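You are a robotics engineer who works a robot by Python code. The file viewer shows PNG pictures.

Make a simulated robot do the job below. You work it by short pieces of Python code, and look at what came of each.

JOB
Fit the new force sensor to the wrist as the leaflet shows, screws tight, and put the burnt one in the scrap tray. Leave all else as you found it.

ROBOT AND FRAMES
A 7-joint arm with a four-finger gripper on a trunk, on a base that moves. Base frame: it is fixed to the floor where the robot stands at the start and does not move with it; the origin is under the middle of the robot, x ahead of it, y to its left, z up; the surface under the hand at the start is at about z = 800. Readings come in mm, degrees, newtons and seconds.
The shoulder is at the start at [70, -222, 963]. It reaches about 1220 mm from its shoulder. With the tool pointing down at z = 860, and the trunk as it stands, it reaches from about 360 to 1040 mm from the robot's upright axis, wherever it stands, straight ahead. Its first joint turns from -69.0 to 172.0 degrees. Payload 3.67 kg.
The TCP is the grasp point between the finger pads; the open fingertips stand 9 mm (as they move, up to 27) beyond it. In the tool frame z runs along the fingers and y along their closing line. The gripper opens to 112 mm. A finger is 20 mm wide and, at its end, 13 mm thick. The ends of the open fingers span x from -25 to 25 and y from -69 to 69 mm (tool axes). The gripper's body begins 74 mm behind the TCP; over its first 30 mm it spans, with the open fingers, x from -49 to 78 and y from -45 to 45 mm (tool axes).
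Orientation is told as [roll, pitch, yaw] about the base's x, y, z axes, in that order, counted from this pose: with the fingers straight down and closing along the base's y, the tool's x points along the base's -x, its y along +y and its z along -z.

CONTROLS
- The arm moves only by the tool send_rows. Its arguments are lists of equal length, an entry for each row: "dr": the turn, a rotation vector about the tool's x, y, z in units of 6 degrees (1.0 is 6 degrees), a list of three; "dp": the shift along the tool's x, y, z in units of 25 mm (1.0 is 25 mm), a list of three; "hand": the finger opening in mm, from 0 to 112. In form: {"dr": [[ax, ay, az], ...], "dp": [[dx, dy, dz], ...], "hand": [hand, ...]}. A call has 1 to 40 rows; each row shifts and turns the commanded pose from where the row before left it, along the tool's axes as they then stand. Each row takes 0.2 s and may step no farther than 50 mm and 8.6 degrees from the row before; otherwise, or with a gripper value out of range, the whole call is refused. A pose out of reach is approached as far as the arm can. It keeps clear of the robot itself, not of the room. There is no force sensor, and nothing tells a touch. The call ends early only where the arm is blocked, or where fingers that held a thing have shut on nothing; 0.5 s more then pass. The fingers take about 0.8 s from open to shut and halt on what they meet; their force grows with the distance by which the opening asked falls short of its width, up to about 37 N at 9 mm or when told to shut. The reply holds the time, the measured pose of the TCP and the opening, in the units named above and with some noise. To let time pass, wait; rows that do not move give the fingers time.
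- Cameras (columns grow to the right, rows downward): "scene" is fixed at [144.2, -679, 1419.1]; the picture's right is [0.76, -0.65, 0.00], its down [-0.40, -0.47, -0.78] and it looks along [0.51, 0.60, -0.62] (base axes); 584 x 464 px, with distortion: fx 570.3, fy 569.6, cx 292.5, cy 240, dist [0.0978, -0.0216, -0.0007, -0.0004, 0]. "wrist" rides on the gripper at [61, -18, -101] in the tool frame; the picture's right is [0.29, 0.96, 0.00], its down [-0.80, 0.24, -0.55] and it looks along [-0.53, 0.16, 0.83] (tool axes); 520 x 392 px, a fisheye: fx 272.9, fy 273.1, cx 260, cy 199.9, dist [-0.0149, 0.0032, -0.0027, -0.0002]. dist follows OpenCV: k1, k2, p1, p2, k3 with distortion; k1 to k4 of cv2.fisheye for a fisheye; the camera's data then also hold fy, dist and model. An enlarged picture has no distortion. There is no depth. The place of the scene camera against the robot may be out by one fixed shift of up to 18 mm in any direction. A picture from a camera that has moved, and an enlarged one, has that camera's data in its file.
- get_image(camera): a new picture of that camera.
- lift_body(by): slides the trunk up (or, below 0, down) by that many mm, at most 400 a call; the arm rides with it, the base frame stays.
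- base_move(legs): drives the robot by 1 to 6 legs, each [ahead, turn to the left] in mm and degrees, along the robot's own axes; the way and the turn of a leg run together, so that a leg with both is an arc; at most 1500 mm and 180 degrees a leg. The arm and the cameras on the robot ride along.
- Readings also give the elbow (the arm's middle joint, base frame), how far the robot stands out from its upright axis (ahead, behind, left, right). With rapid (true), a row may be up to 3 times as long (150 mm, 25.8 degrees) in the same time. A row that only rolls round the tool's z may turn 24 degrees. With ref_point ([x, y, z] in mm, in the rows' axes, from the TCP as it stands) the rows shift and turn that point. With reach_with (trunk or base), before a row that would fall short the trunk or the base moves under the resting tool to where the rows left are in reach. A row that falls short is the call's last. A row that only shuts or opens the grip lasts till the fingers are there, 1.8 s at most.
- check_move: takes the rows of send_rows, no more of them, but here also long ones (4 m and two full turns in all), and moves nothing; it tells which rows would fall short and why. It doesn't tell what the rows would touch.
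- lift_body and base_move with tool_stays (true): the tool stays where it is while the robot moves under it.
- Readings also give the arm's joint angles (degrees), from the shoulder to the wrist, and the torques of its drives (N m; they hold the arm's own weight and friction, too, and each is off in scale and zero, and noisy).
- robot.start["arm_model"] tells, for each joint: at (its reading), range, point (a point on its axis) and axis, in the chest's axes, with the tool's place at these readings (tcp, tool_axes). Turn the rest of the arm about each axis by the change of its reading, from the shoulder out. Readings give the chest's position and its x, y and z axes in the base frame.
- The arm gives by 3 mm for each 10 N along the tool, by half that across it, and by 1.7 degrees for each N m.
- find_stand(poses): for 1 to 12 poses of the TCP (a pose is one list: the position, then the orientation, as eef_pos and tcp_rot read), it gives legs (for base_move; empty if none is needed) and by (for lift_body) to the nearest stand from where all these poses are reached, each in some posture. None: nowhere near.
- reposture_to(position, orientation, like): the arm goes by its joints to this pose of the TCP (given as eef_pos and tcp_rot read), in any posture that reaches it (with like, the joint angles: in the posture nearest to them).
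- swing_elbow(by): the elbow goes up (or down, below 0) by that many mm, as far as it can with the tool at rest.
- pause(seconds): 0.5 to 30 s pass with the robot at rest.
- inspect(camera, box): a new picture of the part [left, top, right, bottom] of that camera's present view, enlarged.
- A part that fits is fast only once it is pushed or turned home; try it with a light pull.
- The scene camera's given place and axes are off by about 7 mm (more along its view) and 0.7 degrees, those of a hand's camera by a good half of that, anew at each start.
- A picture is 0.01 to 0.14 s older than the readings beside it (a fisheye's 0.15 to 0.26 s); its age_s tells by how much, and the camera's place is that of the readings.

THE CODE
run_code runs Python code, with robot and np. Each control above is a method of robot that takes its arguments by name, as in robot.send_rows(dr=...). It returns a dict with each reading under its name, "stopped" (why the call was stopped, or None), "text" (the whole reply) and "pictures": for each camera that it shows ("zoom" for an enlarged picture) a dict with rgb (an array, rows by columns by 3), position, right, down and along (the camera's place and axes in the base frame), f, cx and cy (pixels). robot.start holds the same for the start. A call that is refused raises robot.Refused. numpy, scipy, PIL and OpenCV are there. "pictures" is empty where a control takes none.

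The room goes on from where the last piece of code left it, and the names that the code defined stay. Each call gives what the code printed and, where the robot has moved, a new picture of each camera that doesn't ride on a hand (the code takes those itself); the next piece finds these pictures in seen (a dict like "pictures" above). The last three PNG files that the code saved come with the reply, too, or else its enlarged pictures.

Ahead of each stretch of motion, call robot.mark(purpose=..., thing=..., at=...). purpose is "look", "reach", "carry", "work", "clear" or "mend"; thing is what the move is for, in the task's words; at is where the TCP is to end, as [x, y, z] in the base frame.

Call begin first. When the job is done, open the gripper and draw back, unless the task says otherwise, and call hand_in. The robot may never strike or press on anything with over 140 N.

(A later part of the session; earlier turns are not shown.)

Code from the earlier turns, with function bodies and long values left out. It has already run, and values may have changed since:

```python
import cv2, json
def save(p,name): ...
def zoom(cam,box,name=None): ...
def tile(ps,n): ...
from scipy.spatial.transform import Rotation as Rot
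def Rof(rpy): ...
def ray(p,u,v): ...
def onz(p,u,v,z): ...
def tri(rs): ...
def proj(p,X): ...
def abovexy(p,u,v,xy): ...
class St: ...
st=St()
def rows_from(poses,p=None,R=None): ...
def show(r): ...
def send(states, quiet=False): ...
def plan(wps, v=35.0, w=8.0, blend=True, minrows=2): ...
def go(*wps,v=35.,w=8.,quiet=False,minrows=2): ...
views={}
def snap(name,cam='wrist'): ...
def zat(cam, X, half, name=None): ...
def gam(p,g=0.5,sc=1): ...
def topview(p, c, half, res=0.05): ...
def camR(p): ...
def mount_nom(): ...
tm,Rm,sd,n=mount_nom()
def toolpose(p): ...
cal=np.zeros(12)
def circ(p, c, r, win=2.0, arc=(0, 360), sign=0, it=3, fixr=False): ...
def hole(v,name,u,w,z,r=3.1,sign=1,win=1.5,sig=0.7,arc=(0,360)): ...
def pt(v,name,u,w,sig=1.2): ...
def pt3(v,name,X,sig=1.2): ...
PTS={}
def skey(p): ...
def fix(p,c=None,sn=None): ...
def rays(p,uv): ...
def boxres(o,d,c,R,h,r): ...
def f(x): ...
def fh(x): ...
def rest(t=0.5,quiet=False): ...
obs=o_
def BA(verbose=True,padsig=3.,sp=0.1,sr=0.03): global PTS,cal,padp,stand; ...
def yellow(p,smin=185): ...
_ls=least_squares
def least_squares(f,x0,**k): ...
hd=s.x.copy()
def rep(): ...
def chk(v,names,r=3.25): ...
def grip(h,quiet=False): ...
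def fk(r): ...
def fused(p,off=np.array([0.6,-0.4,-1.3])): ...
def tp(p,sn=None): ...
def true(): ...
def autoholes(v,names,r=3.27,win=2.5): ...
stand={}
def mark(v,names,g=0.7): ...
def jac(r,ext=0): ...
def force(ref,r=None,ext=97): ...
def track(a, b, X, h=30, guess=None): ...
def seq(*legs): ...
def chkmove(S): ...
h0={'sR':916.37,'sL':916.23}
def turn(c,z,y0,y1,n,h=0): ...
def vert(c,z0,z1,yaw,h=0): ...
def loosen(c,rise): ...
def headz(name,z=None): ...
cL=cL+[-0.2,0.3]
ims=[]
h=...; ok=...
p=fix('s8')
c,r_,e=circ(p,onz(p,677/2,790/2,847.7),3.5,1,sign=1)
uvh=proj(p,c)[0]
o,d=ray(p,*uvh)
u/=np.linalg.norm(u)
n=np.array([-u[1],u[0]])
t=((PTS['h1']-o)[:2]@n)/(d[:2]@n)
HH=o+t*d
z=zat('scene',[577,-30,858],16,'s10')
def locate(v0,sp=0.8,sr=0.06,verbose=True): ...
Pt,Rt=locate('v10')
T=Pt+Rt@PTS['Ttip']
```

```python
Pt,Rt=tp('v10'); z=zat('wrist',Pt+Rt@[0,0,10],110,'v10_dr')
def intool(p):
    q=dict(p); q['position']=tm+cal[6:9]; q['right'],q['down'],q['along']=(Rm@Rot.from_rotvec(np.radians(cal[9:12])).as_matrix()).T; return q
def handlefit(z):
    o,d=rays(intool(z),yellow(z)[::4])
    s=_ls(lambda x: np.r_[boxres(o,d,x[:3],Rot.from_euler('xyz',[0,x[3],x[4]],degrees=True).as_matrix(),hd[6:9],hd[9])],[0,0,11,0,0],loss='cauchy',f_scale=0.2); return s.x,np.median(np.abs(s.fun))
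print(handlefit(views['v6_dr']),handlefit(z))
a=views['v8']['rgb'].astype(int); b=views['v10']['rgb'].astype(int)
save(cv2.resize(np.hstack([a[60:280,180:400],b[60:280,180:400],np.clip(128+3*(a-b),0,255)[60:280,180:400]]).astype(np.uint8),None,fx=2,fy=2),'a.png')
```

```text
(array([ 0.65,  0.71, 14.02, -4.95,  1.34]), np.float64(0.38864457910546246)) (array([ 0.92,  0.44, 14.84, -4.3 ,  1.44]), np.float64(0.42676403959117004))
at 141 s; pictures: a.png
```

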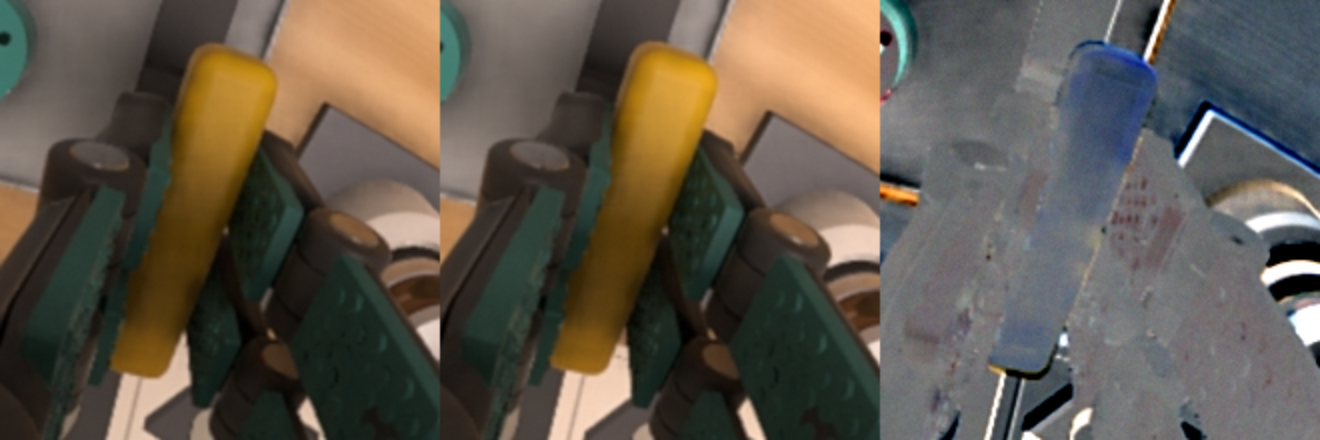

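```python
free=st.last; c=st.p[:2]+[2.4,-1.0]
go((*c,949,8.2,0),(*c,938,8.2,0),v=7); e=rep(); F=force(free); print(F)
z=zat('scene',[577,-30,858],16); ims=[gam(z,0.7)]
if F[0][2]<7:
    go((*c,902.3,8.2,0),v=12); rep(); print(force(free)); ims.append(gam(zat('scene',[577,-30,858],16),0.7))
save(tile(ims,2),'a.png')
```

```text
t 142.0 pos [576.1, -30.9, 937.0] rot [0.1, 0.1, 7.5] gap 17.8 stopped None | cmd [578.0, -31.3, 938.0] 8.2 err [-1.9, 0.4, -1.0]
   q [147.8, 23.4, 47.0, 118.4, -44.6, -61.8, 54.5] tau [34.24, -2.57, 12.07, -11.75, -0.13, -0.17, -0.06] chest [1.8, -0.2, 963.0]
   true [577.67 -30.82 936.96] err [-0.28  0.49 -1.04] rot err [ 0.06  0.02 -0.6 ]
(array([-0.74,  1.17,  0.54]), np.float64(0.12))
t 143.4 pos [577.4, -31.6, 902.1] rot [0.3, 0.0, 7.6] gap 17.8 stopped None | cmd [578.0, -31.3, 902.3] 8.2 err [-0.6, -0.3, -0.2]
   q [145.7, 22.9, 45.7, 119.8, -47.1, -58.4, 56.0] tau [33.13, -1.89, 9.47, -9.64, -0.37, -1.39, -0.05] chest [1.6, 0.2, 963.1]
   true [578.69 -31.39 902.7 ] err [ 0.74 -0.08  0.4 ] rot err [ 0.27  0.05 -0.6 ]
(array([0.21, 5.06, 3.15]), np.float64(0.13))
at 143 s; pictures: scene, a.png
```

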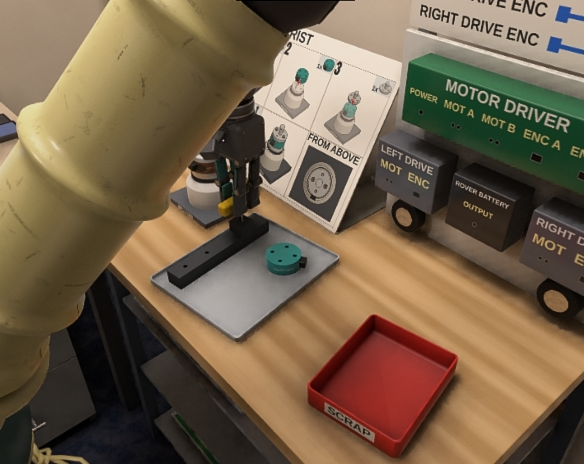

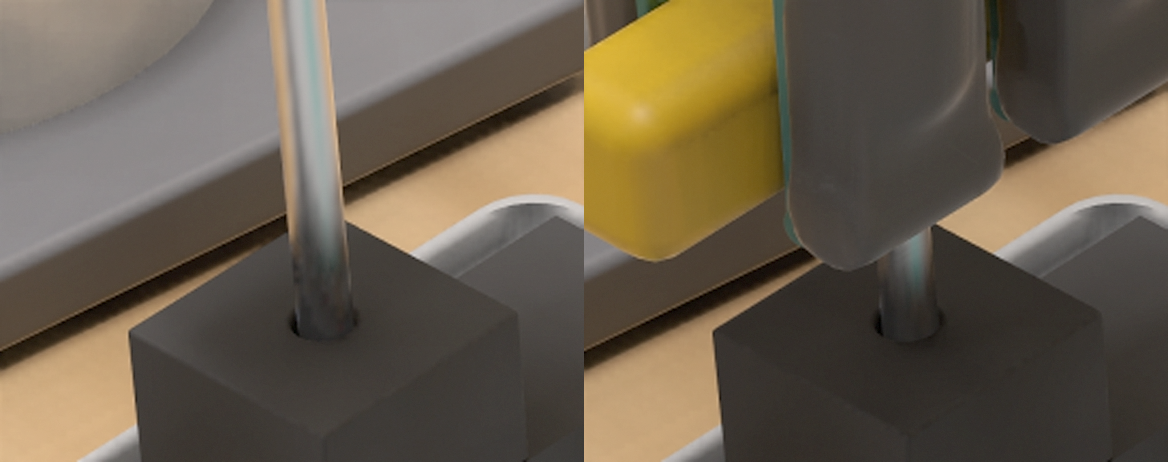

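```python
drv_cmd=(st.p.copy(),st.yaw)
robot.mark(purpose='clear',thing='screwdriver',at=[578,-31,940])
grip(36)
robot.mark(purpose='reach',thing='screw (near)',at=[608.6,69,941.5])
go((578,-31.3,938,8.2,36),(584,-10,960,-20,30),(608,69.3,968,-89.5,26),v=25); rest(); rep()
snap('v11'); zat('wrist',[608.7,100,915],52,'v11_fl'); z=zat('scene',[608.5,80,930],22,'s11'); z['tool']='v11'
save(views['v11'],'a.png'); save(tile([mark('v11_fl',['pF','pB']),gam(z,0.7)],2),'b.png')
```

```text
t 144.0 pos [577.6, -32.9, 902.8] rot [0.2, 0.0, 7.5] gap 36.1 stopped None | cmd [578.0, -31.3, 902.3] 8.2 err [-0.4, -1.6, 0.5]
   q [145.7, 22.9, 45.5, 119.9, -47.2, -58.4, 56.0] tau [34.17, -3.12, 12.45, -11.94, 0.04, -0.17, -0.05] chest [1.7, -0.2, 963.0]
t 147.5 pos [609.3, 67.8, 967.9] rot [0.0, 0.0, -90.1] gap 28.2 stopped None | cmd [608.0, 69.3, 968.0] -89.5 err [1.3, -1.5, -0.1]
   q [158.8, -1.3, 33.7, 107.3, -13.1, -54.9, 130.1] tau [31.06, 12.52, 3.87, -14.4, 0.13, 0.09, -0.11] chest [-0.1, -0.3, 963.9]
t 148.0 pos [609.3, 67.5, 967.8] rot [0.2, -0.1, -90.2] gap 28.2 stopped None | cmd [608.0, 69.3, 968.0] -89.5 err [1.3, -1.8, -0.2]
   q [158.8, -1.3, 33.7, 107.3, -13.1, -54.9, 130.0] tau [30.63, 11.1, 4.57, -15.0, 0.1, -0.02, -0.18] chest [-0.0, -0.5, 963.9]
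   true [609.13  67.59 967.96] err [ 1.13 -1.71 -0.04] rot err [-0.13 -0.14 -0.66]
at 148 s; pictures: scene, a.png, b.png
```

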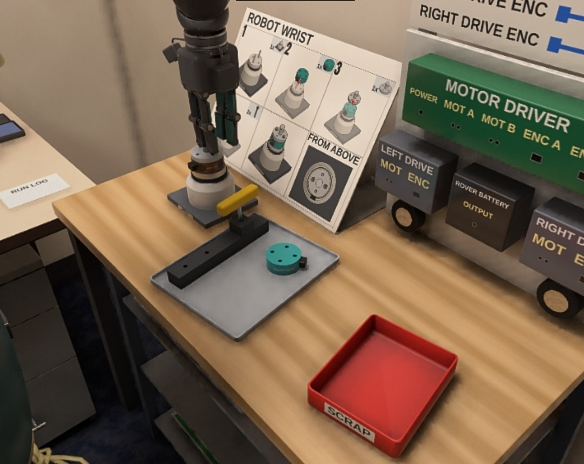

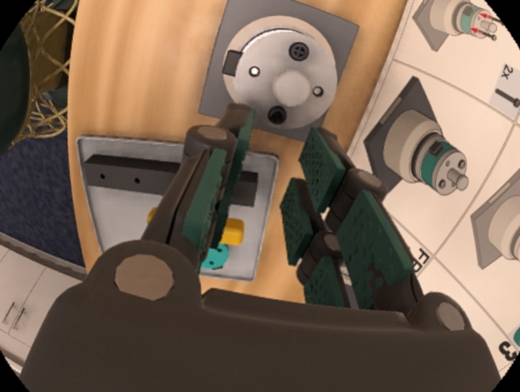

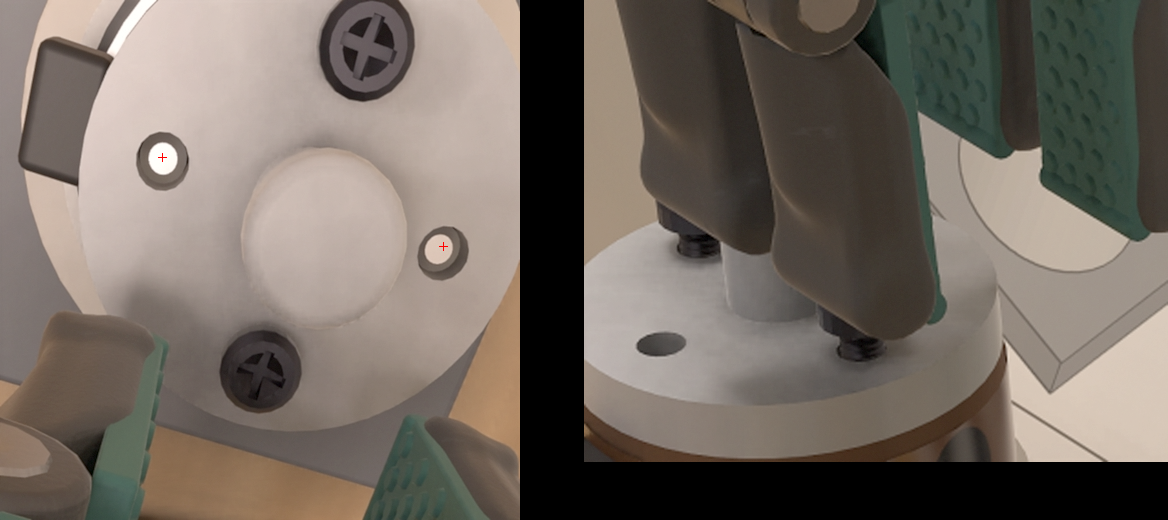

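```python
zat('scene',[589,-124,826],24,'s11_se'); chk('s11_se',['sa','sb','sc','sd']); chk('z3',['sa']); zat('scene',[475,-44,828],30,'s11_bar'); chk('s11_bar',['h1','h2'],3.5); chk('s11',['pF'])
zat('wrist',[475,-43,828],30,'v11_bar'); autoholes('v11_bar',['h1','h2'],r=3.5); autoholes('v11_fl',['pF','pB'],win=1.2)
Pt,Rt=locate('v11')
p=fix('v11_fl')
cs,r_,e=circ(p,PTS['sR']+[0,0,2.8],5.45,2,sign=1); print('screw',cs,r_,e,Rt.T@(cs-Pt))
print('screwL',circ(p,PTS['sL']+[0,0,3.2],5.45,1.5,sign=1))
print('flange',circ(p,[608.7,106.7,912.45],29,1.5))
print('knob',circ(p,[608.7,106.7,936],9,1.5))
for a,b in [((1008-584,157),(404,418))]:
    X,e=tri([ray(fix('s11'),*a),ray(p,*b)]); print(Rt.T@(X-Pt),e)
```

```text
s11_se sa [-0.09 -0.1   0.  ] r 3.26 e 0.02
   s11_se sb [-0.09 -0.05  0.  ] r 3.26 e 0.02
   s11_se sc [-0.13 -0.05  0.  ] r 3.27 e 0.02
   s11_se sd [-0.09 -0.09  0.  ] r 3.26 e 0.02
   z3 sa [-0.01 -0.02  0.  ] r 3.23 e 0.03
   s11_bar h1 [ 0.05 -0.16  0.  ] r 3.52 e 0.02
   s11_bar h2 [ 0.02 -0.21  0.  ] r 3.52 e 0.03
   s11 pF [0.16 0.18 0.  ] r 3.26 e 0.03
v11_bar h1 [452.69 -48.06 828.73] r 3.51 e 0.01 [170.86 252.64]
v11_bar h2 [497.37 -42.06 828.73] r 3.52 e 0.02 [455.29 289.34]
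v11_fl pF [589.89 106.18 912.45] r 3.32 e 0.02 [162.14 161.23]
v11_fl pB [628.14 106.09 912.45] r 3.32 e 0.02 [442.62 253.21]
locate [-0.16  0.58 -0.26  0.02  0.01  0.03] res [0.1, 0.0, -0.1, -0.2, -0.5, 2.0, 0.6, -1.9] 
   TCP [608.96  68.17 967.7 ] err [ 0.96 -1.13 -0.3 ] rot err [-0.12 -0.13 -0.63]
screw [608.87  87.07 919.23] 5.425971240629966 0.022478606303210746 [19.   -0.24 48.43]
screwL (array([608.82, 125.5 , 919.63]), np.float64(5.420566168581379), np.float64(0.021849665839141164))
flange (array([608.78, 106.78, 912.45]), np.float64(29.160747558057484), np.float64(0.06678971330394567))
knob (array([608.66, 106.81, 936.  ]), np.float64(9.256785169361677), np.float64(0.11315915332956106))
[19.84 21.17 36.69] [4.14, 4.14]
at 148 s; pictures: 311_zoom.png, 313_zoom.png, 315_zoom.png
```

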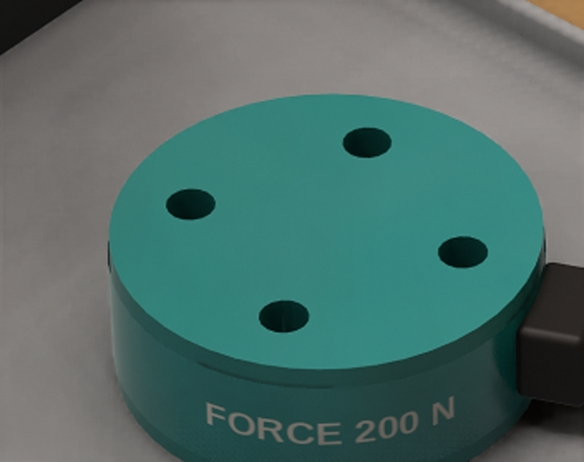

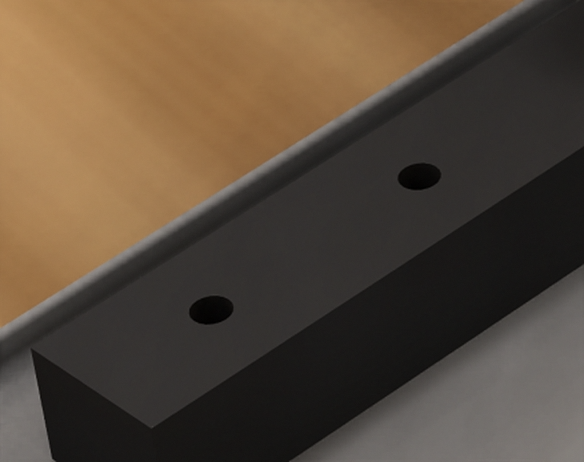

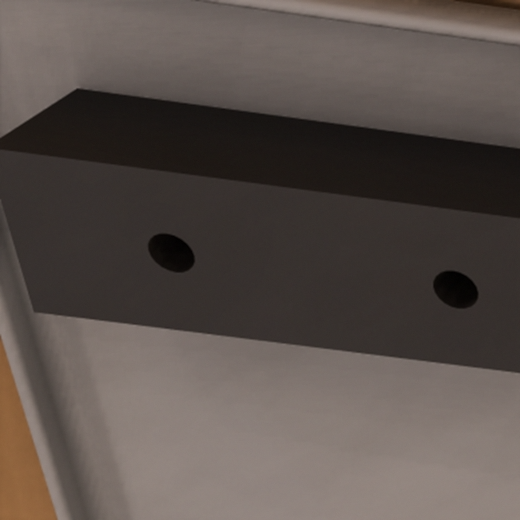

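```python
for uv,x in (((1008-584,157),5),((1042-584,182),-5),((1145-584,238),-25)):
    print(Rt.T@(abovexy(fix('s11'),*uv,Pt+Rt@[x,14.5,26])-Pt))
go((st.p[0]-0.2,st.p[1]+0.3,942.3,-89.5,26),v=10); rep()
ims=[gam(zat('wrist',[608.7,92,915],45),0.7),gam(zat('scene',[608.5,80,922],22),0.7)]
grip(2); rest(quiet=True); rep()
snap('v12'); ims+=[gam(zat('wrist',[608.7,98,915],62,'v12_fl'),0.7),gam(zat('scene',[608.5,80,922],22),0.7)]
save(tile(ims,2),'a.png'); save(views['v12'],'b.png')
```

```text
[ 4.24 15.68 26.51]
[-5.01 14.52 26.08]
[-25.82  15.72  26.3 ]
t 149.0 pos [608.3, 68.3, 939.8] rot [0.1, -0.1, -90.2] gap 28.2 stopped None | cmd [607.8, 69.6, 942.3] -89.5 err [0.5, -1.3, -2.5]
   q [157.6, -2.4, 33.1, 108.7, -13.0, -51.9, 130.0] tau [31.71, 12.19, 4.23, -14.52, 0.23, 0.04, -0.11] chest [-0.1, -0.4, 963.9]
   true [607.68  69.06 940.82] err [-0.12 -0.54 -1.48] rot err [-0.13 -0.02 -0.63]
t 149.8 pos [609.0, 69.7, 941.6] rot [0.2, -0.1, -90.2] gap 10.9 stopped None | cmd [607.8, 69.6, 942.3] -89.5 err [1.2, 0.1, -0.7]
   q [157.6, -2.4, 33.1, 108.7, -13.0, -51.8, 130.0] tau [31.27, 10.89, 4.36, -13.52, 0.37, -0.2, -0.15] chest [0.1, -0.5, 963.9]
   true [608.24  69.46 941.04] err [ 0.44 -0.14 -1.26] rot err [-0.07 -0.09 -0.65]
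at 150 s; pictures: scene, a.png, b.png
```

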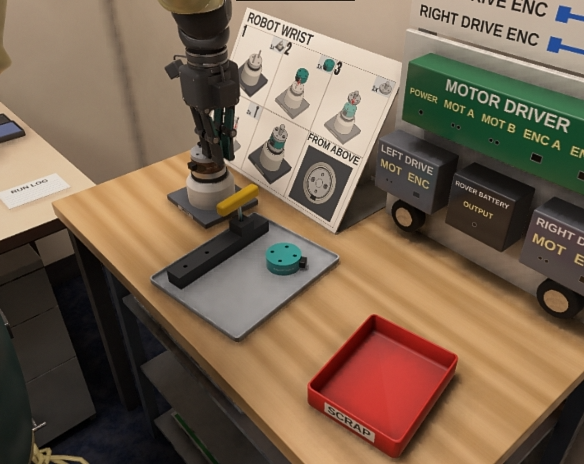

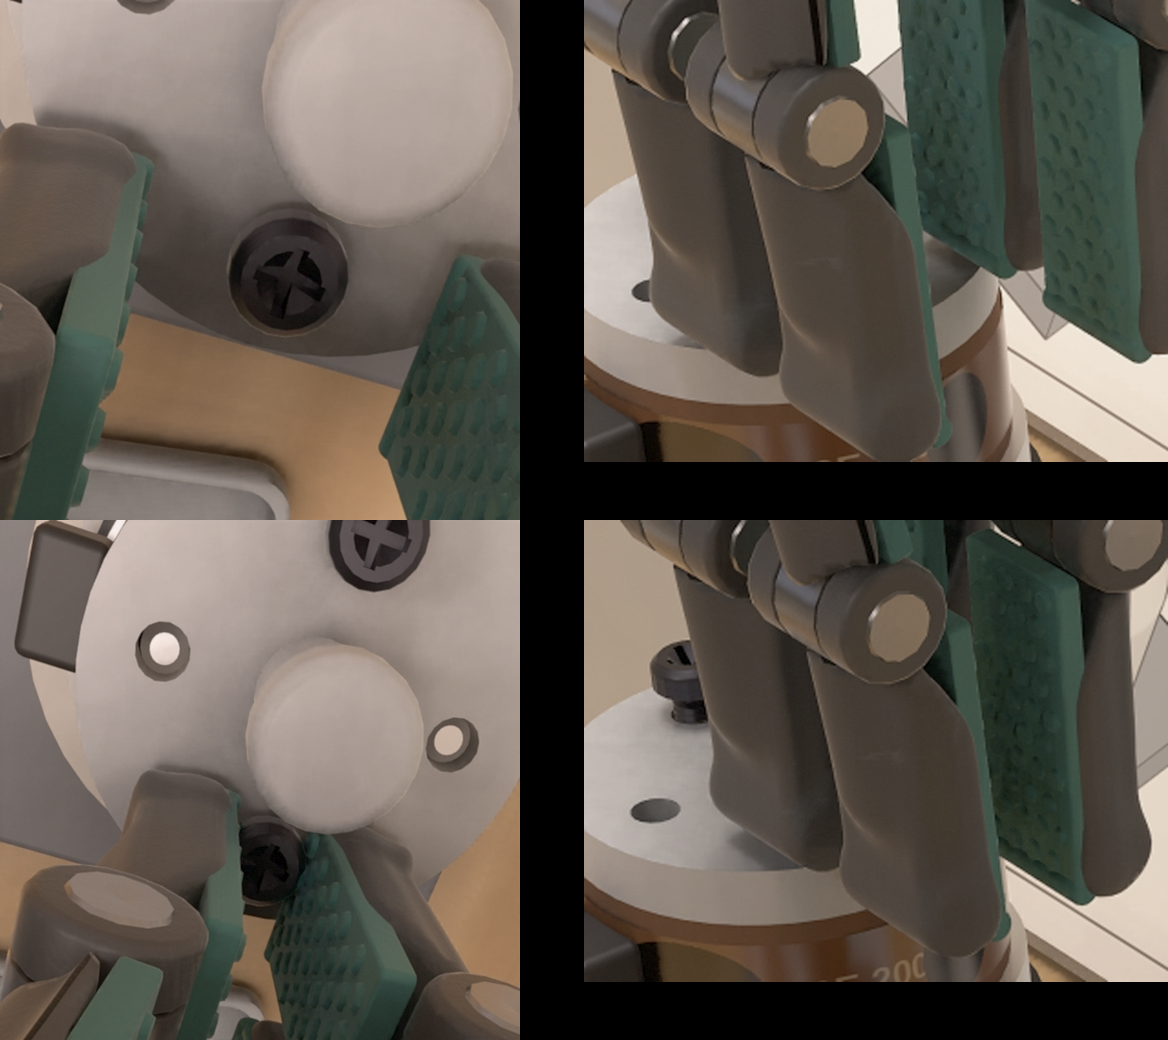

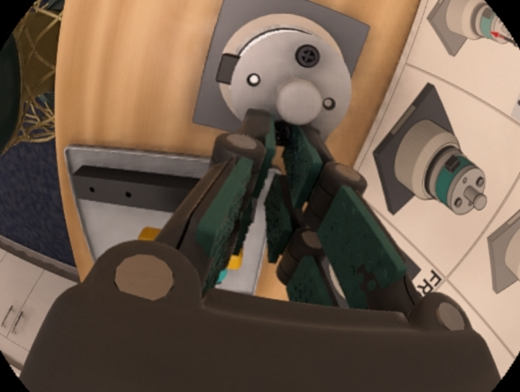

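```python
autoholes('v12_fl',['pF','pB'],win=1.2); zat('wrist',[475,-43,828],30,'v12_bar'); autoholes('v12_bar',['h1','h2'],r=3.5); Pg,Rg=locate('v12'); print(Rg.T@(cs-Pg))
free=st.last
robot.mark(purpose='carry',thing='screw (near)',at=[499.8,-59.5,862])
c=st.p[:2].copy()
go((*c,946.3,-89.5,2),v=4); rep(); F=force(free,ext=25); print(F)
if F[0][2]>-6:
    go((*c,986,-89.5,2),v=12); rest(quiet=True); rep(); print(force(free,ext=25))
snap('v13'); zat('wrist',[608.7,98,915],50,'v13_fl'); z=zat('scene',[608.5,87,932],22,'s13'); z['tool']='v13'
save(tile([gam(views['v13_fl'],0.6),gam(z,0.6)],2),'a.png')
```

```text
v12_fl pF [589.44 107.23 912.45] r 3.31 e 0.02 [162.27 131.62]
v12_fl pB [627.65 107.15 912.45] r 3.31 e 0.02 [451.95 224.83]
v12_bar h1 [452.53 -46.83 828.73] r 3.52 e 0.02 [161.05 235.16]
v12_bar h2 [497.18 -40.78 828.73] r 3.51 e 0.03 [461.98 272.42]
locate [ 0.25 -0.41  0.07  0.01  0.01  0.01] res [-0.2, 2.2, 0.4, -1.9, 0.2, -0.1, -0.4, -0.1] 
   TCP [608.49  69.05 941.11] err [ 0.69 -0.55 -1.19] rot err [-0.06 -0.08 -0.63]
[18.05  0.32 21.86]
t 151.3 pos [608.1, 68.1, 946.5] rot [0.1, -0.1, -90.2] gap 10.9 stopped None | cmd [607.8, 69.6, 946.3] -89.5 err [0.3, -1.5, 0.2]
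   q [157.9, -2.3, 33.1, 108.4, -12.9, -52.5, 129.8] tau [32.14, 10.52, 4.39, -14.76, 0.07, 0.08, 0.01] chest [-0.2, -0.5, 963.9]
   true [608.08  68.59 946.46] err [ 0.28 -1.01  0.16] rot err [-0.13 -0.04 -0.6 ]
(array([-2.26, -0.  ,  0.71]), np.float64(0.11))
t 152.6 pos [610.1, 69.6, 986.4] rot [0.2, -0.1, -90.2] gap 10.9 stopped None | cmd [607.8, 69.6, 986.0] -89.5 err [2.3, 0.0, 0.4]
   q [159.6, -0.9, 34.1, 106.2, -12.8, -56.9, 129.8] tau [29.36, 10.47, 3.97, -15.5, 0.3, -0.01, -0.11] chest [-0.8, -0.6, 964.1]
   true [608.61  69.37 985.38] err [ 0.81 -0.23 -0.62] rot err [-0.16 -0.08 -0.65]
(array([-1.76, -0.81,  0.63]), np.float64(0.04))
at 153 s; pictures: scene, a.png
```

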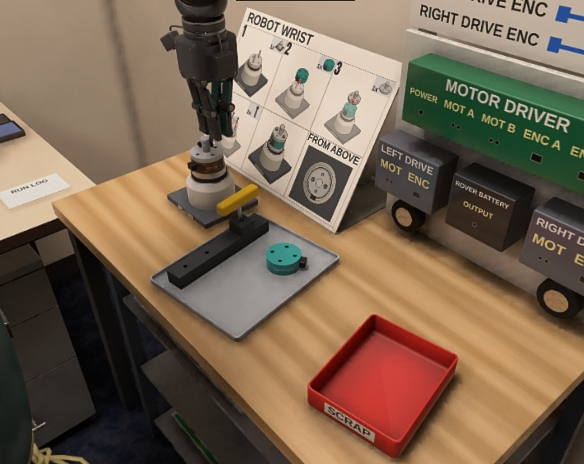

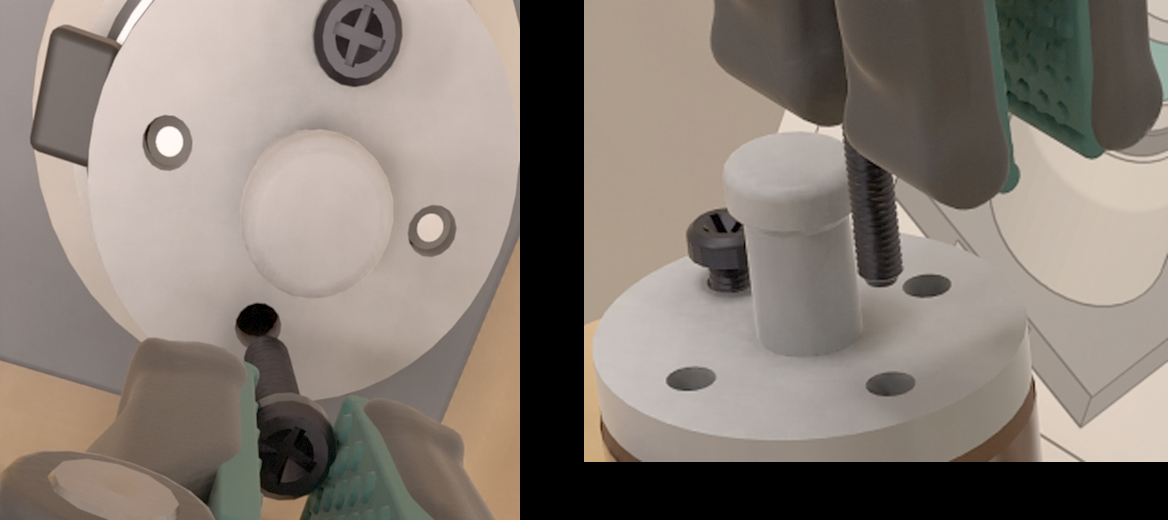

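```python
for k in [k for k in obs if k[0] in ('v11_fl','v12_fl')]: obs[(k[0],k[1]+'2')]=obs.pop(k)
PTS['pF2']=PTS['pF']+[0.05,0.2,0]; PTS['pB2']=PTS['pB']+[0.05,-0.15,0]
autoholes('v13_fl',['pF2','pB2'],win=1.2); zat('wrist',[475,-43,828],30,'v13_bar'); autoholes('v13_bar',['h1','h2'],r=3.5); Pt,Rt=locate('v13')
X,e=tri([ray(fix('s13'),296,275),ray(fix('v13_fl'),267,357)]); ts=Rt.T@(X-Pt); print(X,e,ts)
print('hole',circ(fix('s13'),[608.6,87.5,912.45],3.3,1.2,sign=1))
def tcp_for(X,t,yaw): return np.array(X)-Rof([0,0,yaw-0.62])@np.array(t)
g=tcp_for(PTS['h2']+[0,-0.2,6],ts,-82); print(g)
robot.mark(purpose='carry',thing='screw (near)',at=[g[0],g[1],g[2]-28])
go((590,60,992,-89,2),(520,0,965,-84,2),(g[0],g[1]+4,g[2]+20,-82,2),(*(g-[0.3,-0.6,-0.6]),-82,2),v=30); rest(); rep()
snap('v14'); zat('wrist',[475,-43,832],62,'v14_bar'); zat('wrist',PTS['h2'],25,'v14_h2'); z=zat('scene',PTS['h2']+[0,0,8],16,'s14'); z['tool']='v14'
save(tile([gam(views['v14_h2'],0.6),gam(z,0.6),gam(views['v14_bar'],0.6),views['v14']],2),'a.png')
```

```text
v13_fl pF2 [589.04 106.92 912.45] r 3.29 e 0.02 [166.98 142.77]
v13_fl pB2 [627.06 106.73 912.45] r 3.30 e 0.02 [431.57 230.77]
v13_bar h1 [452.46 -46.75 828.73] r 3.50 e 0.03 [168.73 246.16]
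v13_bar h2 [496.99 -40.79 828.73] r 3.50 e 0.02 [443.01 282.48]
locate [ 0.71  0.05  0.76 -0.01  0.01  0.  ] res [0.0, 0.5, 0.3, -0.5, 0.1, 0.3, -0.4, -0.2] 
   TCP [609.33  69.42 986.14] err [ 1.53 -0.18  0.14] rot err [-0.17 -0.07 -0.65]
[609.08  87.9  928.44] [0.24, 0.24] [18.65 -0.36 57.64]
hole (array([608.42,  87.74, 912.45]), np.float64(3.26950183205249), np.float64(0.03794054476812159))
[500.09 -59.92 892.38]
t 155.5 pos [499.8, -60.8, 892.5] rot [-0.1, 0.3, -82.6] gap 10.9 stopped None | cmd [499.8, -59.3, 893.0] -82.0 err [0.0, -1.5, -0.5]
   q [164.7, 8.0, 27.6, 130.8, -21.2, -41.1, 124.2] tau [24.96, 2.4, 4.63, -12.07, 0.28, -0.05, -0.16] chest [-0.0, -0.4, 963.6]
t 156.0 pos [500.0, -60.7, 892.6] rot [-0.2, 0.2, -82.6] gap 10.9 stopped None | cmd [499.8, -59.3, 893.0] -82.0 err [0.2, -1.4, -0.4]
   q [164.7, 8.0, 27.6, 130.8, -21.1, -41.1, 124.2] tau [24.06, 2.7, 5.18, -11.44, 0.3, -0.18, -0.07] chest [-0.0, -0.5, 963.6]
   true [499.82 -59.53 892.53] err [ 0.03 -0.22 -0.44] rot err [ 0.16  0.23 -0.65]
at 156 s; pictures: scene, a.png
```

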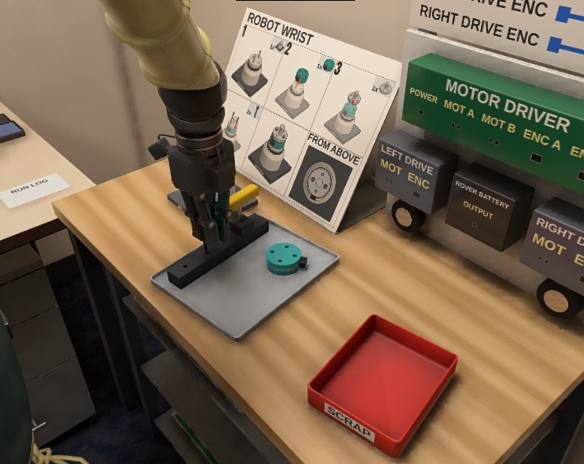

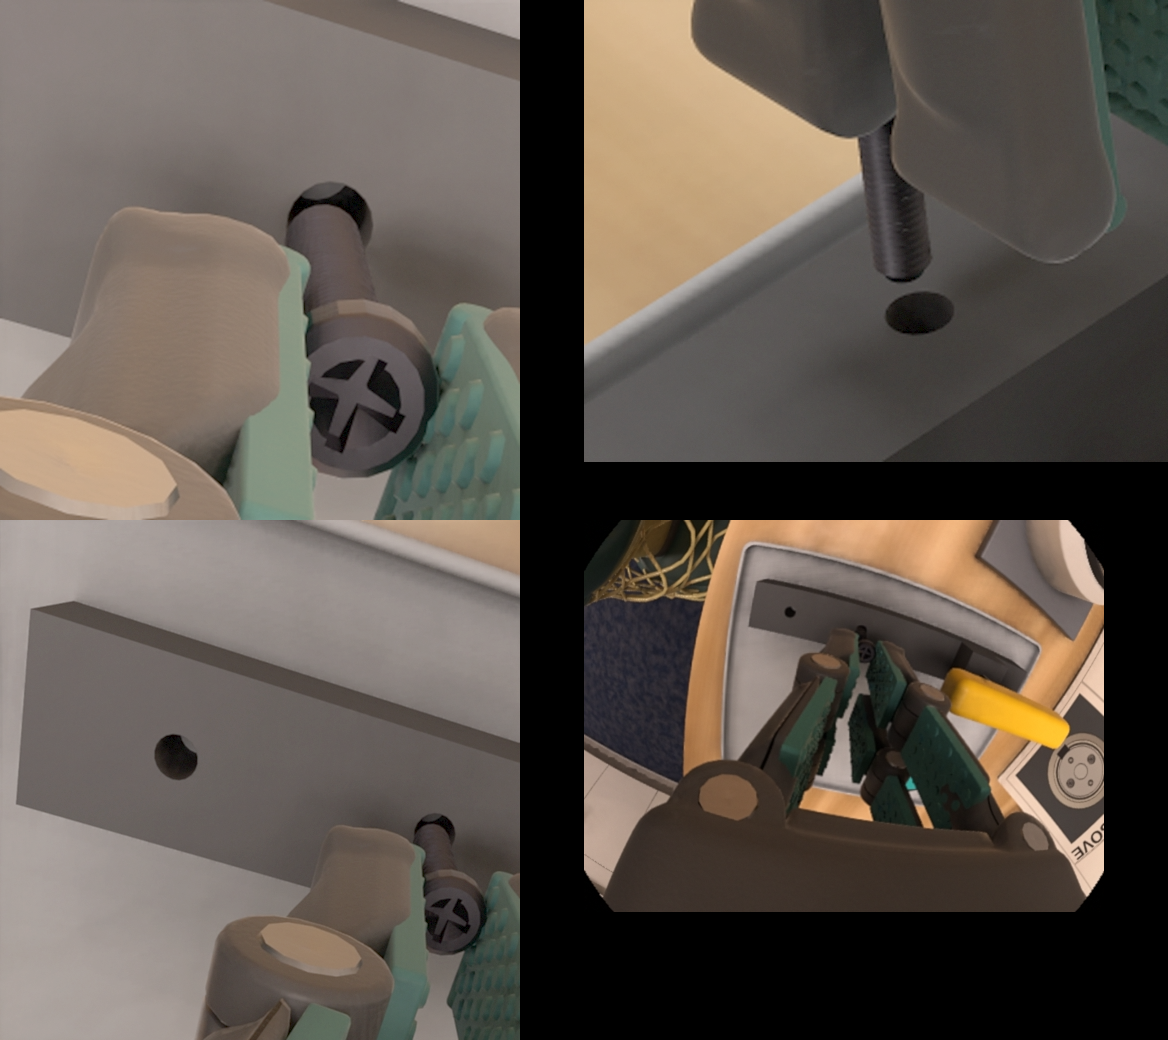

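```python
def reloff(vw,hw,tw,vs,hs,ts_,z):
    Wv,Sv=fix(vw),fix(vs); H=onz(Sv,*hs,z); d=H-onz(Wv,*hw,z); o,dd=ray(Wv,*tw); X,e=tri([(o+d,dd),ray(Sv,*ts_)]); print('hole',H,'shift',d,'tip',X,e,'need',H-X); return H-X
d=reloff('v14_h2',(330,224),(326,243),'s14',(335.5,312.5),(319,262),828.73)
free=st.last; c=st.p[:2]+d[:2]; z0=st.p[2]
go((*c,z0-3,-82,2),(*c,z0-11,-82,2),v=5); rep(); F=force(free,ext=57); print(F)
ims=[gam(zat('scene',PTS['h2']+[0,0,8],16),0.6)]
if F[0][2]<6:
    go((*c,z0-27,-82,2),v=8); rep(); print(force(free,ext=57)); ims.append(gam(zat('scene',PTS['h2']+[10,0,30],40),0.6)); ims.append(gam(zat('wrist',PTS['h2'],35),0.6)); ims.append(snap('tmp3'))
save(tile(ims,2),'a.png')
```

```text
hole [497.34 -41.53 828.73] shift [-0.66 -0.59  0.  ] tip [496.43 -41.42 835.95] [0.15, 0.15] need [ 0.91 -0.1  -7.22]
t 157.4 pos [500.4, -58.5, 880.6] rot [-0.2, 0.2, -82.6] gap 10.9 stopped None | cmd [500.7, -59.4, 882.0] -82.0 err [-0.3, 0.9, -1.4]
   q [163.9, 7.3, 27.2, 131.1, -21.3, -39.6, 124.2] tau [25.73, 2.58, 5.93, -11.8, 0.26, 0.02, -0.1] chest [-0.0, -0.4, 963.6]
   true [500.55 -58.68 881.76] err [-0.15  0.74 -0.21] rot err [ 0.15  0.15 -0.66]
(array([-0.29, -0.53, -2.07]), np.float64(-0.03))
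t 158.5 pos [498.8, -59.5, 865.2] rot [-0.2, 0.2, -82.6] gap 10.9 stopped None | cmd [500.7, -59.4, 866.0] -82.0 err [-1.9, -0.1, -0.8]
   q [162.6, 6.4, 26.8, 131.8, -22.0, -37.3, 124.8] tau [25.71, 3.94, 5.74, -11.38, 0.23, -0.01, -0.14] chest [0.2, -0.4, 963.8]
   true [499.81 -58.7  865.81] err [-0.89  0.72 -0.17] rot err [ 0.18  0.15 -0.67]
(array([-0.19, -0.28, -2.14]), np.float64(-0.07))
at 159 s; pictures: scene, a.png
```

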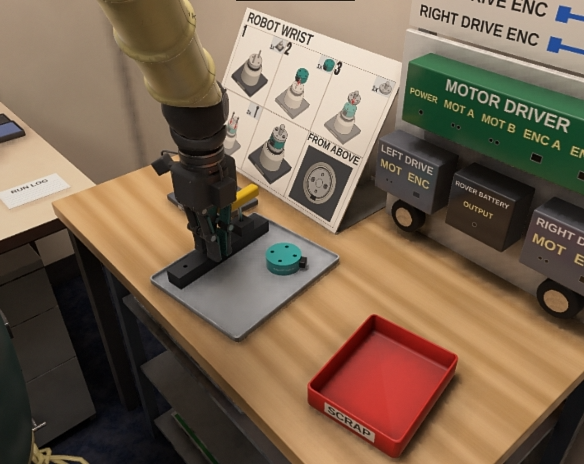

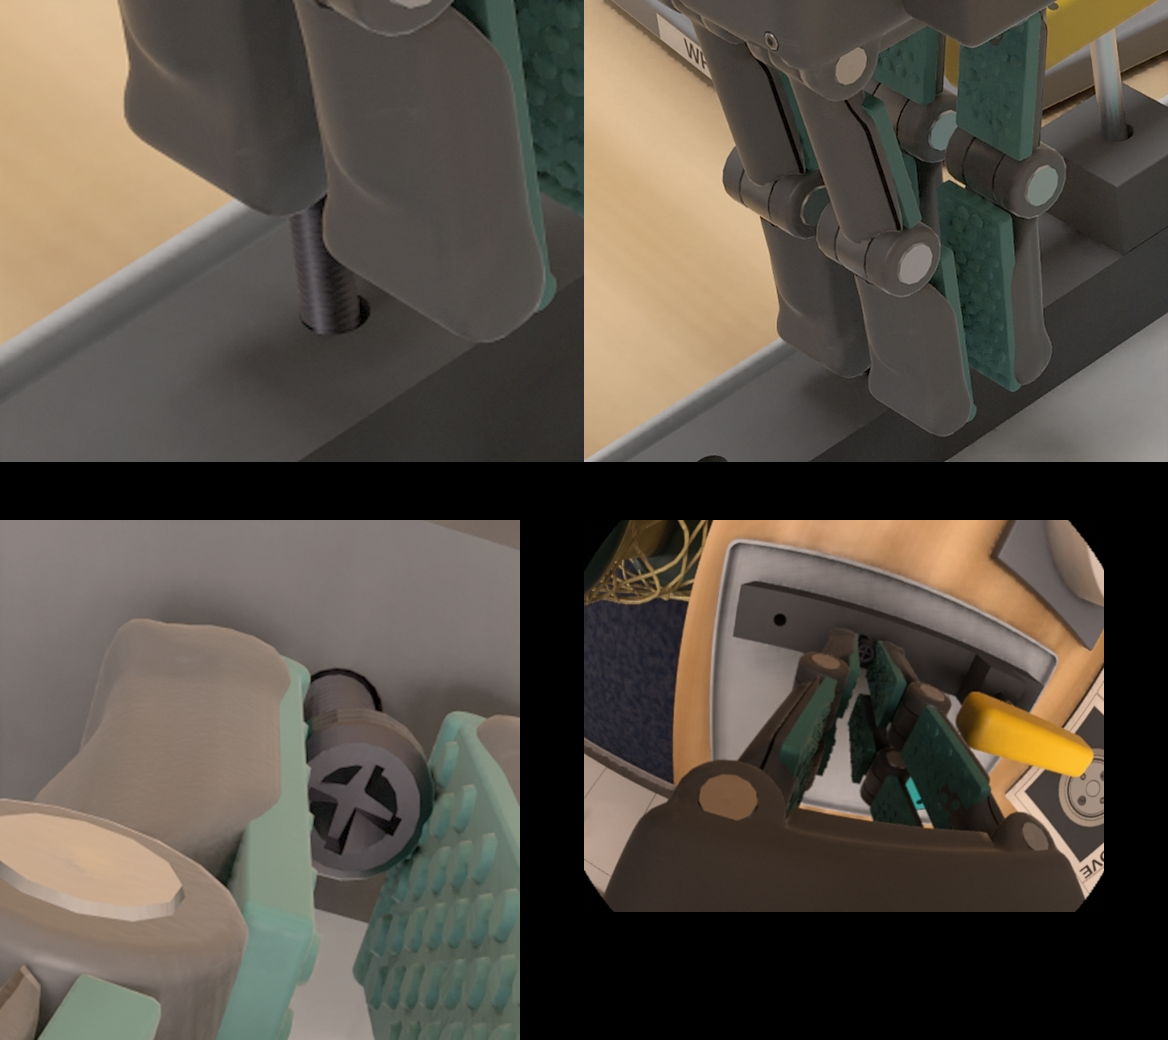

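```python
go((*c,863.3,-82,2),v=5); rep(); print(force(free,ext=57)); park2=(st.p.copy(),st.yaw)
robot.mark(purpose='clear',thing='screw (near)',at=[500,-59,890])
grip(21)
robot.mark(purpose='reach',thing='screw (far)',at=[608.8,144,941.5])
go((*c,890,-82,21),(503,-45,938,-65,21),(565,105,978,45,26),(608,144.3,970,90.6,26),v=25,w=8.4); rest(); rep()
snap('v15'); zat('wrist',[608.7,112,915],55,'v15_fl'); z=zat('scene',PTS['h2']+[0,0,8],16,'s15')
save(views['v15'],'a.png'); save(tile([mark('v15_fl',['pF2','pB2']),gam(z,0.6)],2),'b.png')
```

```text
t 159.2 pos [499.5, -59.6, 862.9] rot [-0.2, 0.2, -82.6] gap 10.9 stopped None | cmd [500.7, -59.4, 863.3] -82.0 err [-1.2, -0.2, -0.4]
   q [162.3, 6.3, 26.7, 131.8, -22.1, -37.0, 124.7] tau [25.77, 3.21, 5.27, -11.69, 0.32, -0.09, -0.21] chest [0.1, -0.4, 963.9]
   true [500.43 -59.31 863.07] err [-0.28  0.11 -0.23] rot err [ 0.17  0.2  -0.6 ]
(array([-0.04, -0.12, -2.3 ]), np.float64(-0.14))
t 159.9 pos [499.2, -59.4, 862.5] rot [0.2, -0.2, -82.6] gap 21.5 stopped None | cmd [500.7, -59.4, 863.3] -82.0 err [-1.5, 0.0, -0.8]
   q [162.5, 5.9, 26.7, 132.0, -22.1, -36.7, 125.0] tau [26.22, 3.06, 4.34, -10.61, 0.15, 0.03, -0.17] chest [-0.0, -0.7, 963.9]
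t 164.9 pos [609.5, 144.0, 968.4] rot [0.3, 0.1, 89.9] gap 24.4 stopped None | cmd [608.0, 144.3, 970.0] 90.6 err [1.5, -0.3, -1.6]
   q [129.2, 13.5, 71.2, 101.3, -53.1, -76.9, -13.0] tau [40.69, 5.08, 15.87, -10.93, 0.19, 0.13, -0.09] chest [-0.0, -0.6, 963.9]
t 165.4 pos [609.7, 143.5, 968.5] rot [0.2, 0.1, 90.0] gap 24.4 stopped None | cmd [608.0, 144.3, 970.0] 90.6 err [1.7, -0.8, -1.5]
   q [129.2, 13.5, 71.2, 101.4, -53.2, -76.9, -13.1] tau [39.8, 5.13, 16.07, -9.87, 0.23, -0.21, 0.17] chest [0.1, -0.3, 963.9]
   true [609.52 143.5  968.68] err [ 1.52 -0.8  -1.32] rot err [-0.08  0.23 -0.54]
at 165 s; pictures: scene, a.png, b.png
```

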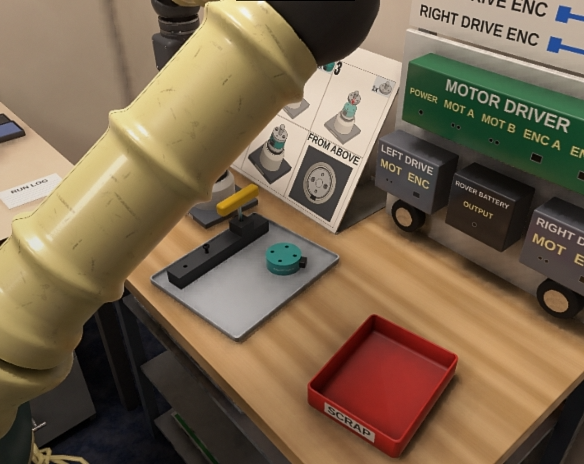

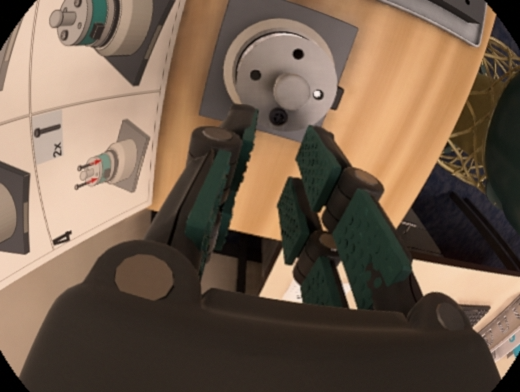

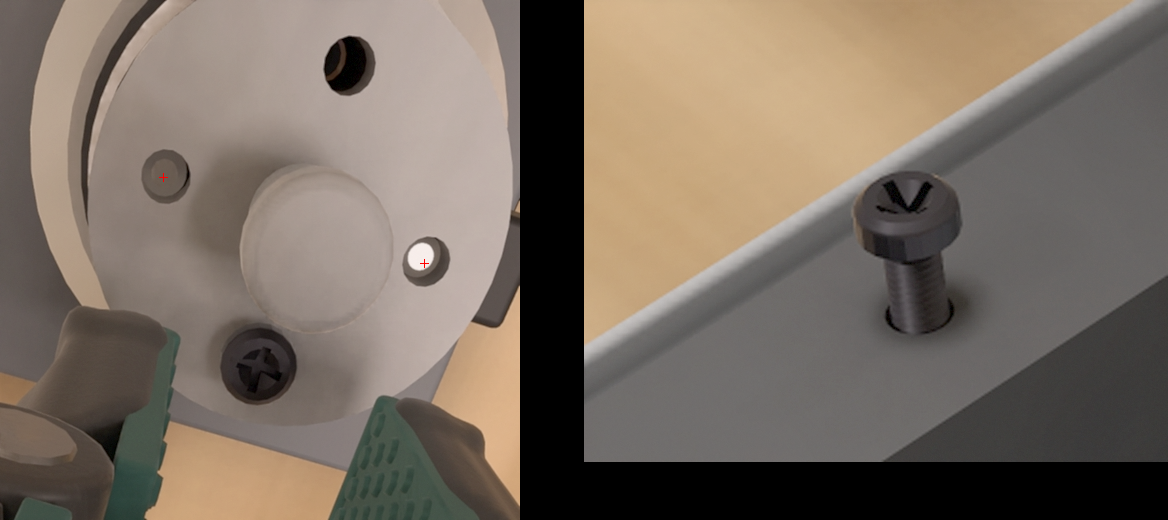

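```python
autoholes('v15_fl',['pF2','pB2'],win=1.2); Pt,Rt=locate('v15')
cs2,r_,e=circ(fix('v15_fl'),PTS['sL']+[0,0,2.8],5.45,2,sign=1); t=Rt.T@(cs2-Pt); print('screw',cs2,r_,e,t)
d=Rt@(t-[18.6,0,t[2]]); c=st.p[:2]+d[:2]; print(d)
go((*c,958,90.6,26),(*c,942.8,90.6,26),v=10); rep()
grip(2); rest(quiet=True); rep(); free=st.last
ims=[gam(zat('wrist',[608.7,115,915],62,'v16_fl'),0.7)]; snap('v16'); autoholes('v16_fl',['pF2','pB2'],win=1.2); Pg,Rg=locate('v16'); print(Rg.T@(cs2-Pg))
robot.mark(purpose='carry',thing='screw (far)',at=[450,-29,863])
go((*c,946.8,90.6,2),v=4); rep(); F=force(free,ext=25); print(F)
if F[0][2]>-6:
    go((*c,986,90.6,2),v=12); rep(); print(force(free,ext=25))
snap('v17'); ims.append(gam(zat('wrist',[608.7,122,920],40,'v17_fl'),0.6))
save(tile(ims,2),'a.png')
```

```text
v15_fl pF2 [589.59 106.56 912.45] r 3.29 e 0.02 [425.64 261.43]
v15_fl pB2 [627.61 106.57 912.45] r 3.30 e 0.02 [165.41 176.44]
locate [ 0.31  0.17  0.39 -0.    0.   -0.01] res [0.0, 0.7, -0.1, -0.6] 
   TCP [609.82 143.67 969.07] err [ 1.82 -0.63 -0.93] rot err [-0.08  0.23 -0.56]
screw [608.7  125.71 919.23] 5.4167572461669495 0.025833254991182386 [17.89  0.93 49.87]
[-0.93  0.71  0.  ]
t 166.7 pos [607.4, 144.8, 941.8] rot [0.2, -0.1, 90.3] gap 24.4 stopped None | cmd [607.1, 145.0, 942.8] 90.6 err [0.3, -0.2, -1.0]
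   q [127.9, 13.3, 70.2, 102.8, -54.7, -74.8, -12.3] tau [41.67, 5.67, 16.56, -9.99, 0.13, 0.03, -0.2] chest [0.1, -0.3, 963.3]
   true [608.08 144.8  941.71] err [ 1.01 -0.21 -1.09] rot err [ 0.04  0.24 -0.33]
t 167.3 pos [607.7, 144.6, 941.7] rot [0.2, -0.1, 90.3] gap 10.8 stopped None | cmd [607.1, 145.0, 942.8] 90.6 err [0.6, -0.4, -1.1]
   q [127.9, 13.3, 70.2, 102.8, -54.8, -74.8, -12.3] tau [40.26, 5.59, 15.65, -9.99, 0.29, 0.0, -0.12] chest [0.1, -0.4, 963.3]
   true [608.38 144.6  941.7 ] err [ 1.31 -0.41 -1.1 ] rot err [ 0.05  0.2  -0.32]
v16_fl pF2 [589.48 107.02 912.45] r 3.31 e 0.02 [438.78 248.87]
v16_fl pB2 [627.68 106.87 912.45] r 3.31 e 0.02 [156.37 154.92]
locate [ 0.24 -0.14 -0.06 -0.   -0.    0.01] res [0.1, -0.3, -0.1, 0.3] 
   TCP [608.62 144.46 941.64] err [ 1.55 -0.55 -1.16] rot err [ 0.05  0.2  -0.31]
[18.76 -0.07 22.39]
t 168.8 pos [608.5, 144.0, 946.5] rot [0.2, -0.1, 90.3] gap 10.8 stopped None | cmd [607.1, 145.0, 946.8] 90.6 err [1.4, -1.0, -0.3]
   q [128.2, 13.3, 70.3, 102.6, -54.4, -75.1, -12.5] tau [41.88, 4.81, 16.6, -10.16, 0.33, -0.01, 0.12] chest [0.1, -0.4, 963.4]
   true [608.29 144.33 946.11] err [ 1.22 -0.68 -0.69] rot err [ 0.05  0.23 -0.28]
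(array([ 0.31, -0.34, -0.6 ]), np.float64(0.14))
t 170.3 pos [609.1, 143.5, 983.7] rot [0.2, -0.1, 90.3] gap 10.8 stopped None | cmd [607.1, 145.0, 986.0] 90.6 err [2.0, -1.5, -2.3]
   q [129.8, 13.7, 72.1, 100.6, -52.4, -78.2, -13.7] tau [40.03, 3.9, 15.63, -11.21, 0.3, -0.15, -0.09] chest [1.5, -0.6, 963.8]
   true [609.48 143.91 985.04] err [ 2.41 -1.1  -0.96] rot err [ 0.06  0.24 -0.3 ]
(array([-0.08,  0.01,  1.1 ]), np.float64(-0.07))
at 170 s; pictures: scene, a.png
```

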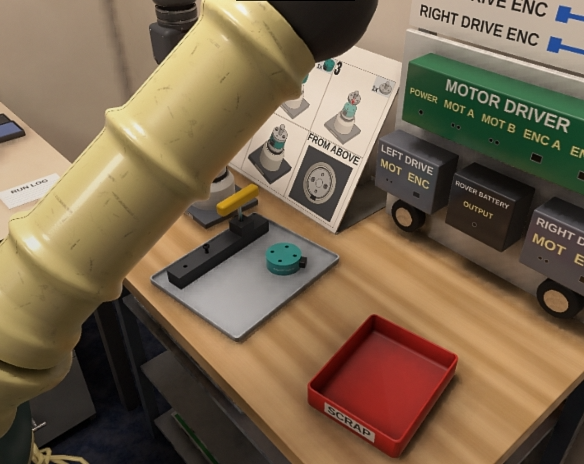

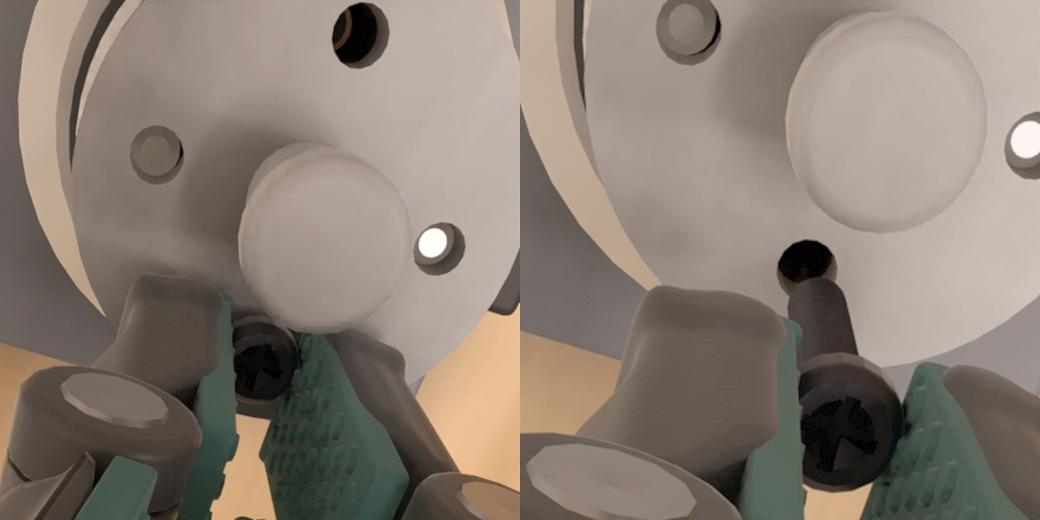

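```python
print(onz(intool(views['v14_h2']),326,243,56.6))
ts2=onz(intool(views['v17_fl']),818-520,305,57.1); print(ts2)
g=tcp_for(PTS['h1']+[0,-0.2,7],ts2,80.3); print(g)
go((585,135,988,89,2),(480,10,935,82,2),(g[0],g[1]+3,g[2]+18,80,2),(*(g-[0.3,-0.3,-0.6]),80,2),v=30); rest(); rep()
snap('v18'); zat('wrist',PTS['h1'],25,'v18_h1'); z=zat('scene',PTS['h1']+[0,0,8],16,'s18')
save(tile([gam(views['v18_h1'],0.6),gam(z,0.6)],2),'a.png')
```

```text
[18.65  0.01 56.6 ]
[19.38 -0.04 57.1 ]
[456.17 -28.44 892.83]
t 172.9 pos [456.6, -26.7, 891.4] rot [0.1, 0.1, 79.4] gap 10.8 stopped None | cmd [455.9, -28.1, 893.4] 80.0 err [0.7, 1.4, -2.0]
   q [136.5, 32.4, 64.2, 134.2, -59.0, -67.1, 6.9] tau [31.3, -6.48, 12.88, -9.14, 0.33, -0.13, -0.08] chest [1.2, -0.7, 963.4]
t 173.4 pos [456.8, -27.0, 890.9] rot [0.1, 0.1, 79.5] gap 10.8 stopped None | cmd [455.9, -28.1, 893.4] 80.0 err [0.9, 1.1, -2.5]
   q [136.5, 32.4, 64.1, 134.3, -59.1, -67.1, 6.9] tau [31.12, -4.76, 13.87, -9.06, 0.18, -0.14, -0.04] chest [1.3, -0.7, 963.3]
   true [456.74 -27.26 890.97] err [ 0.87  0.89 -2.46] rot err [-0.12  0.04 -0.5 ]
at 173 s; pictures: scene, a.png
```

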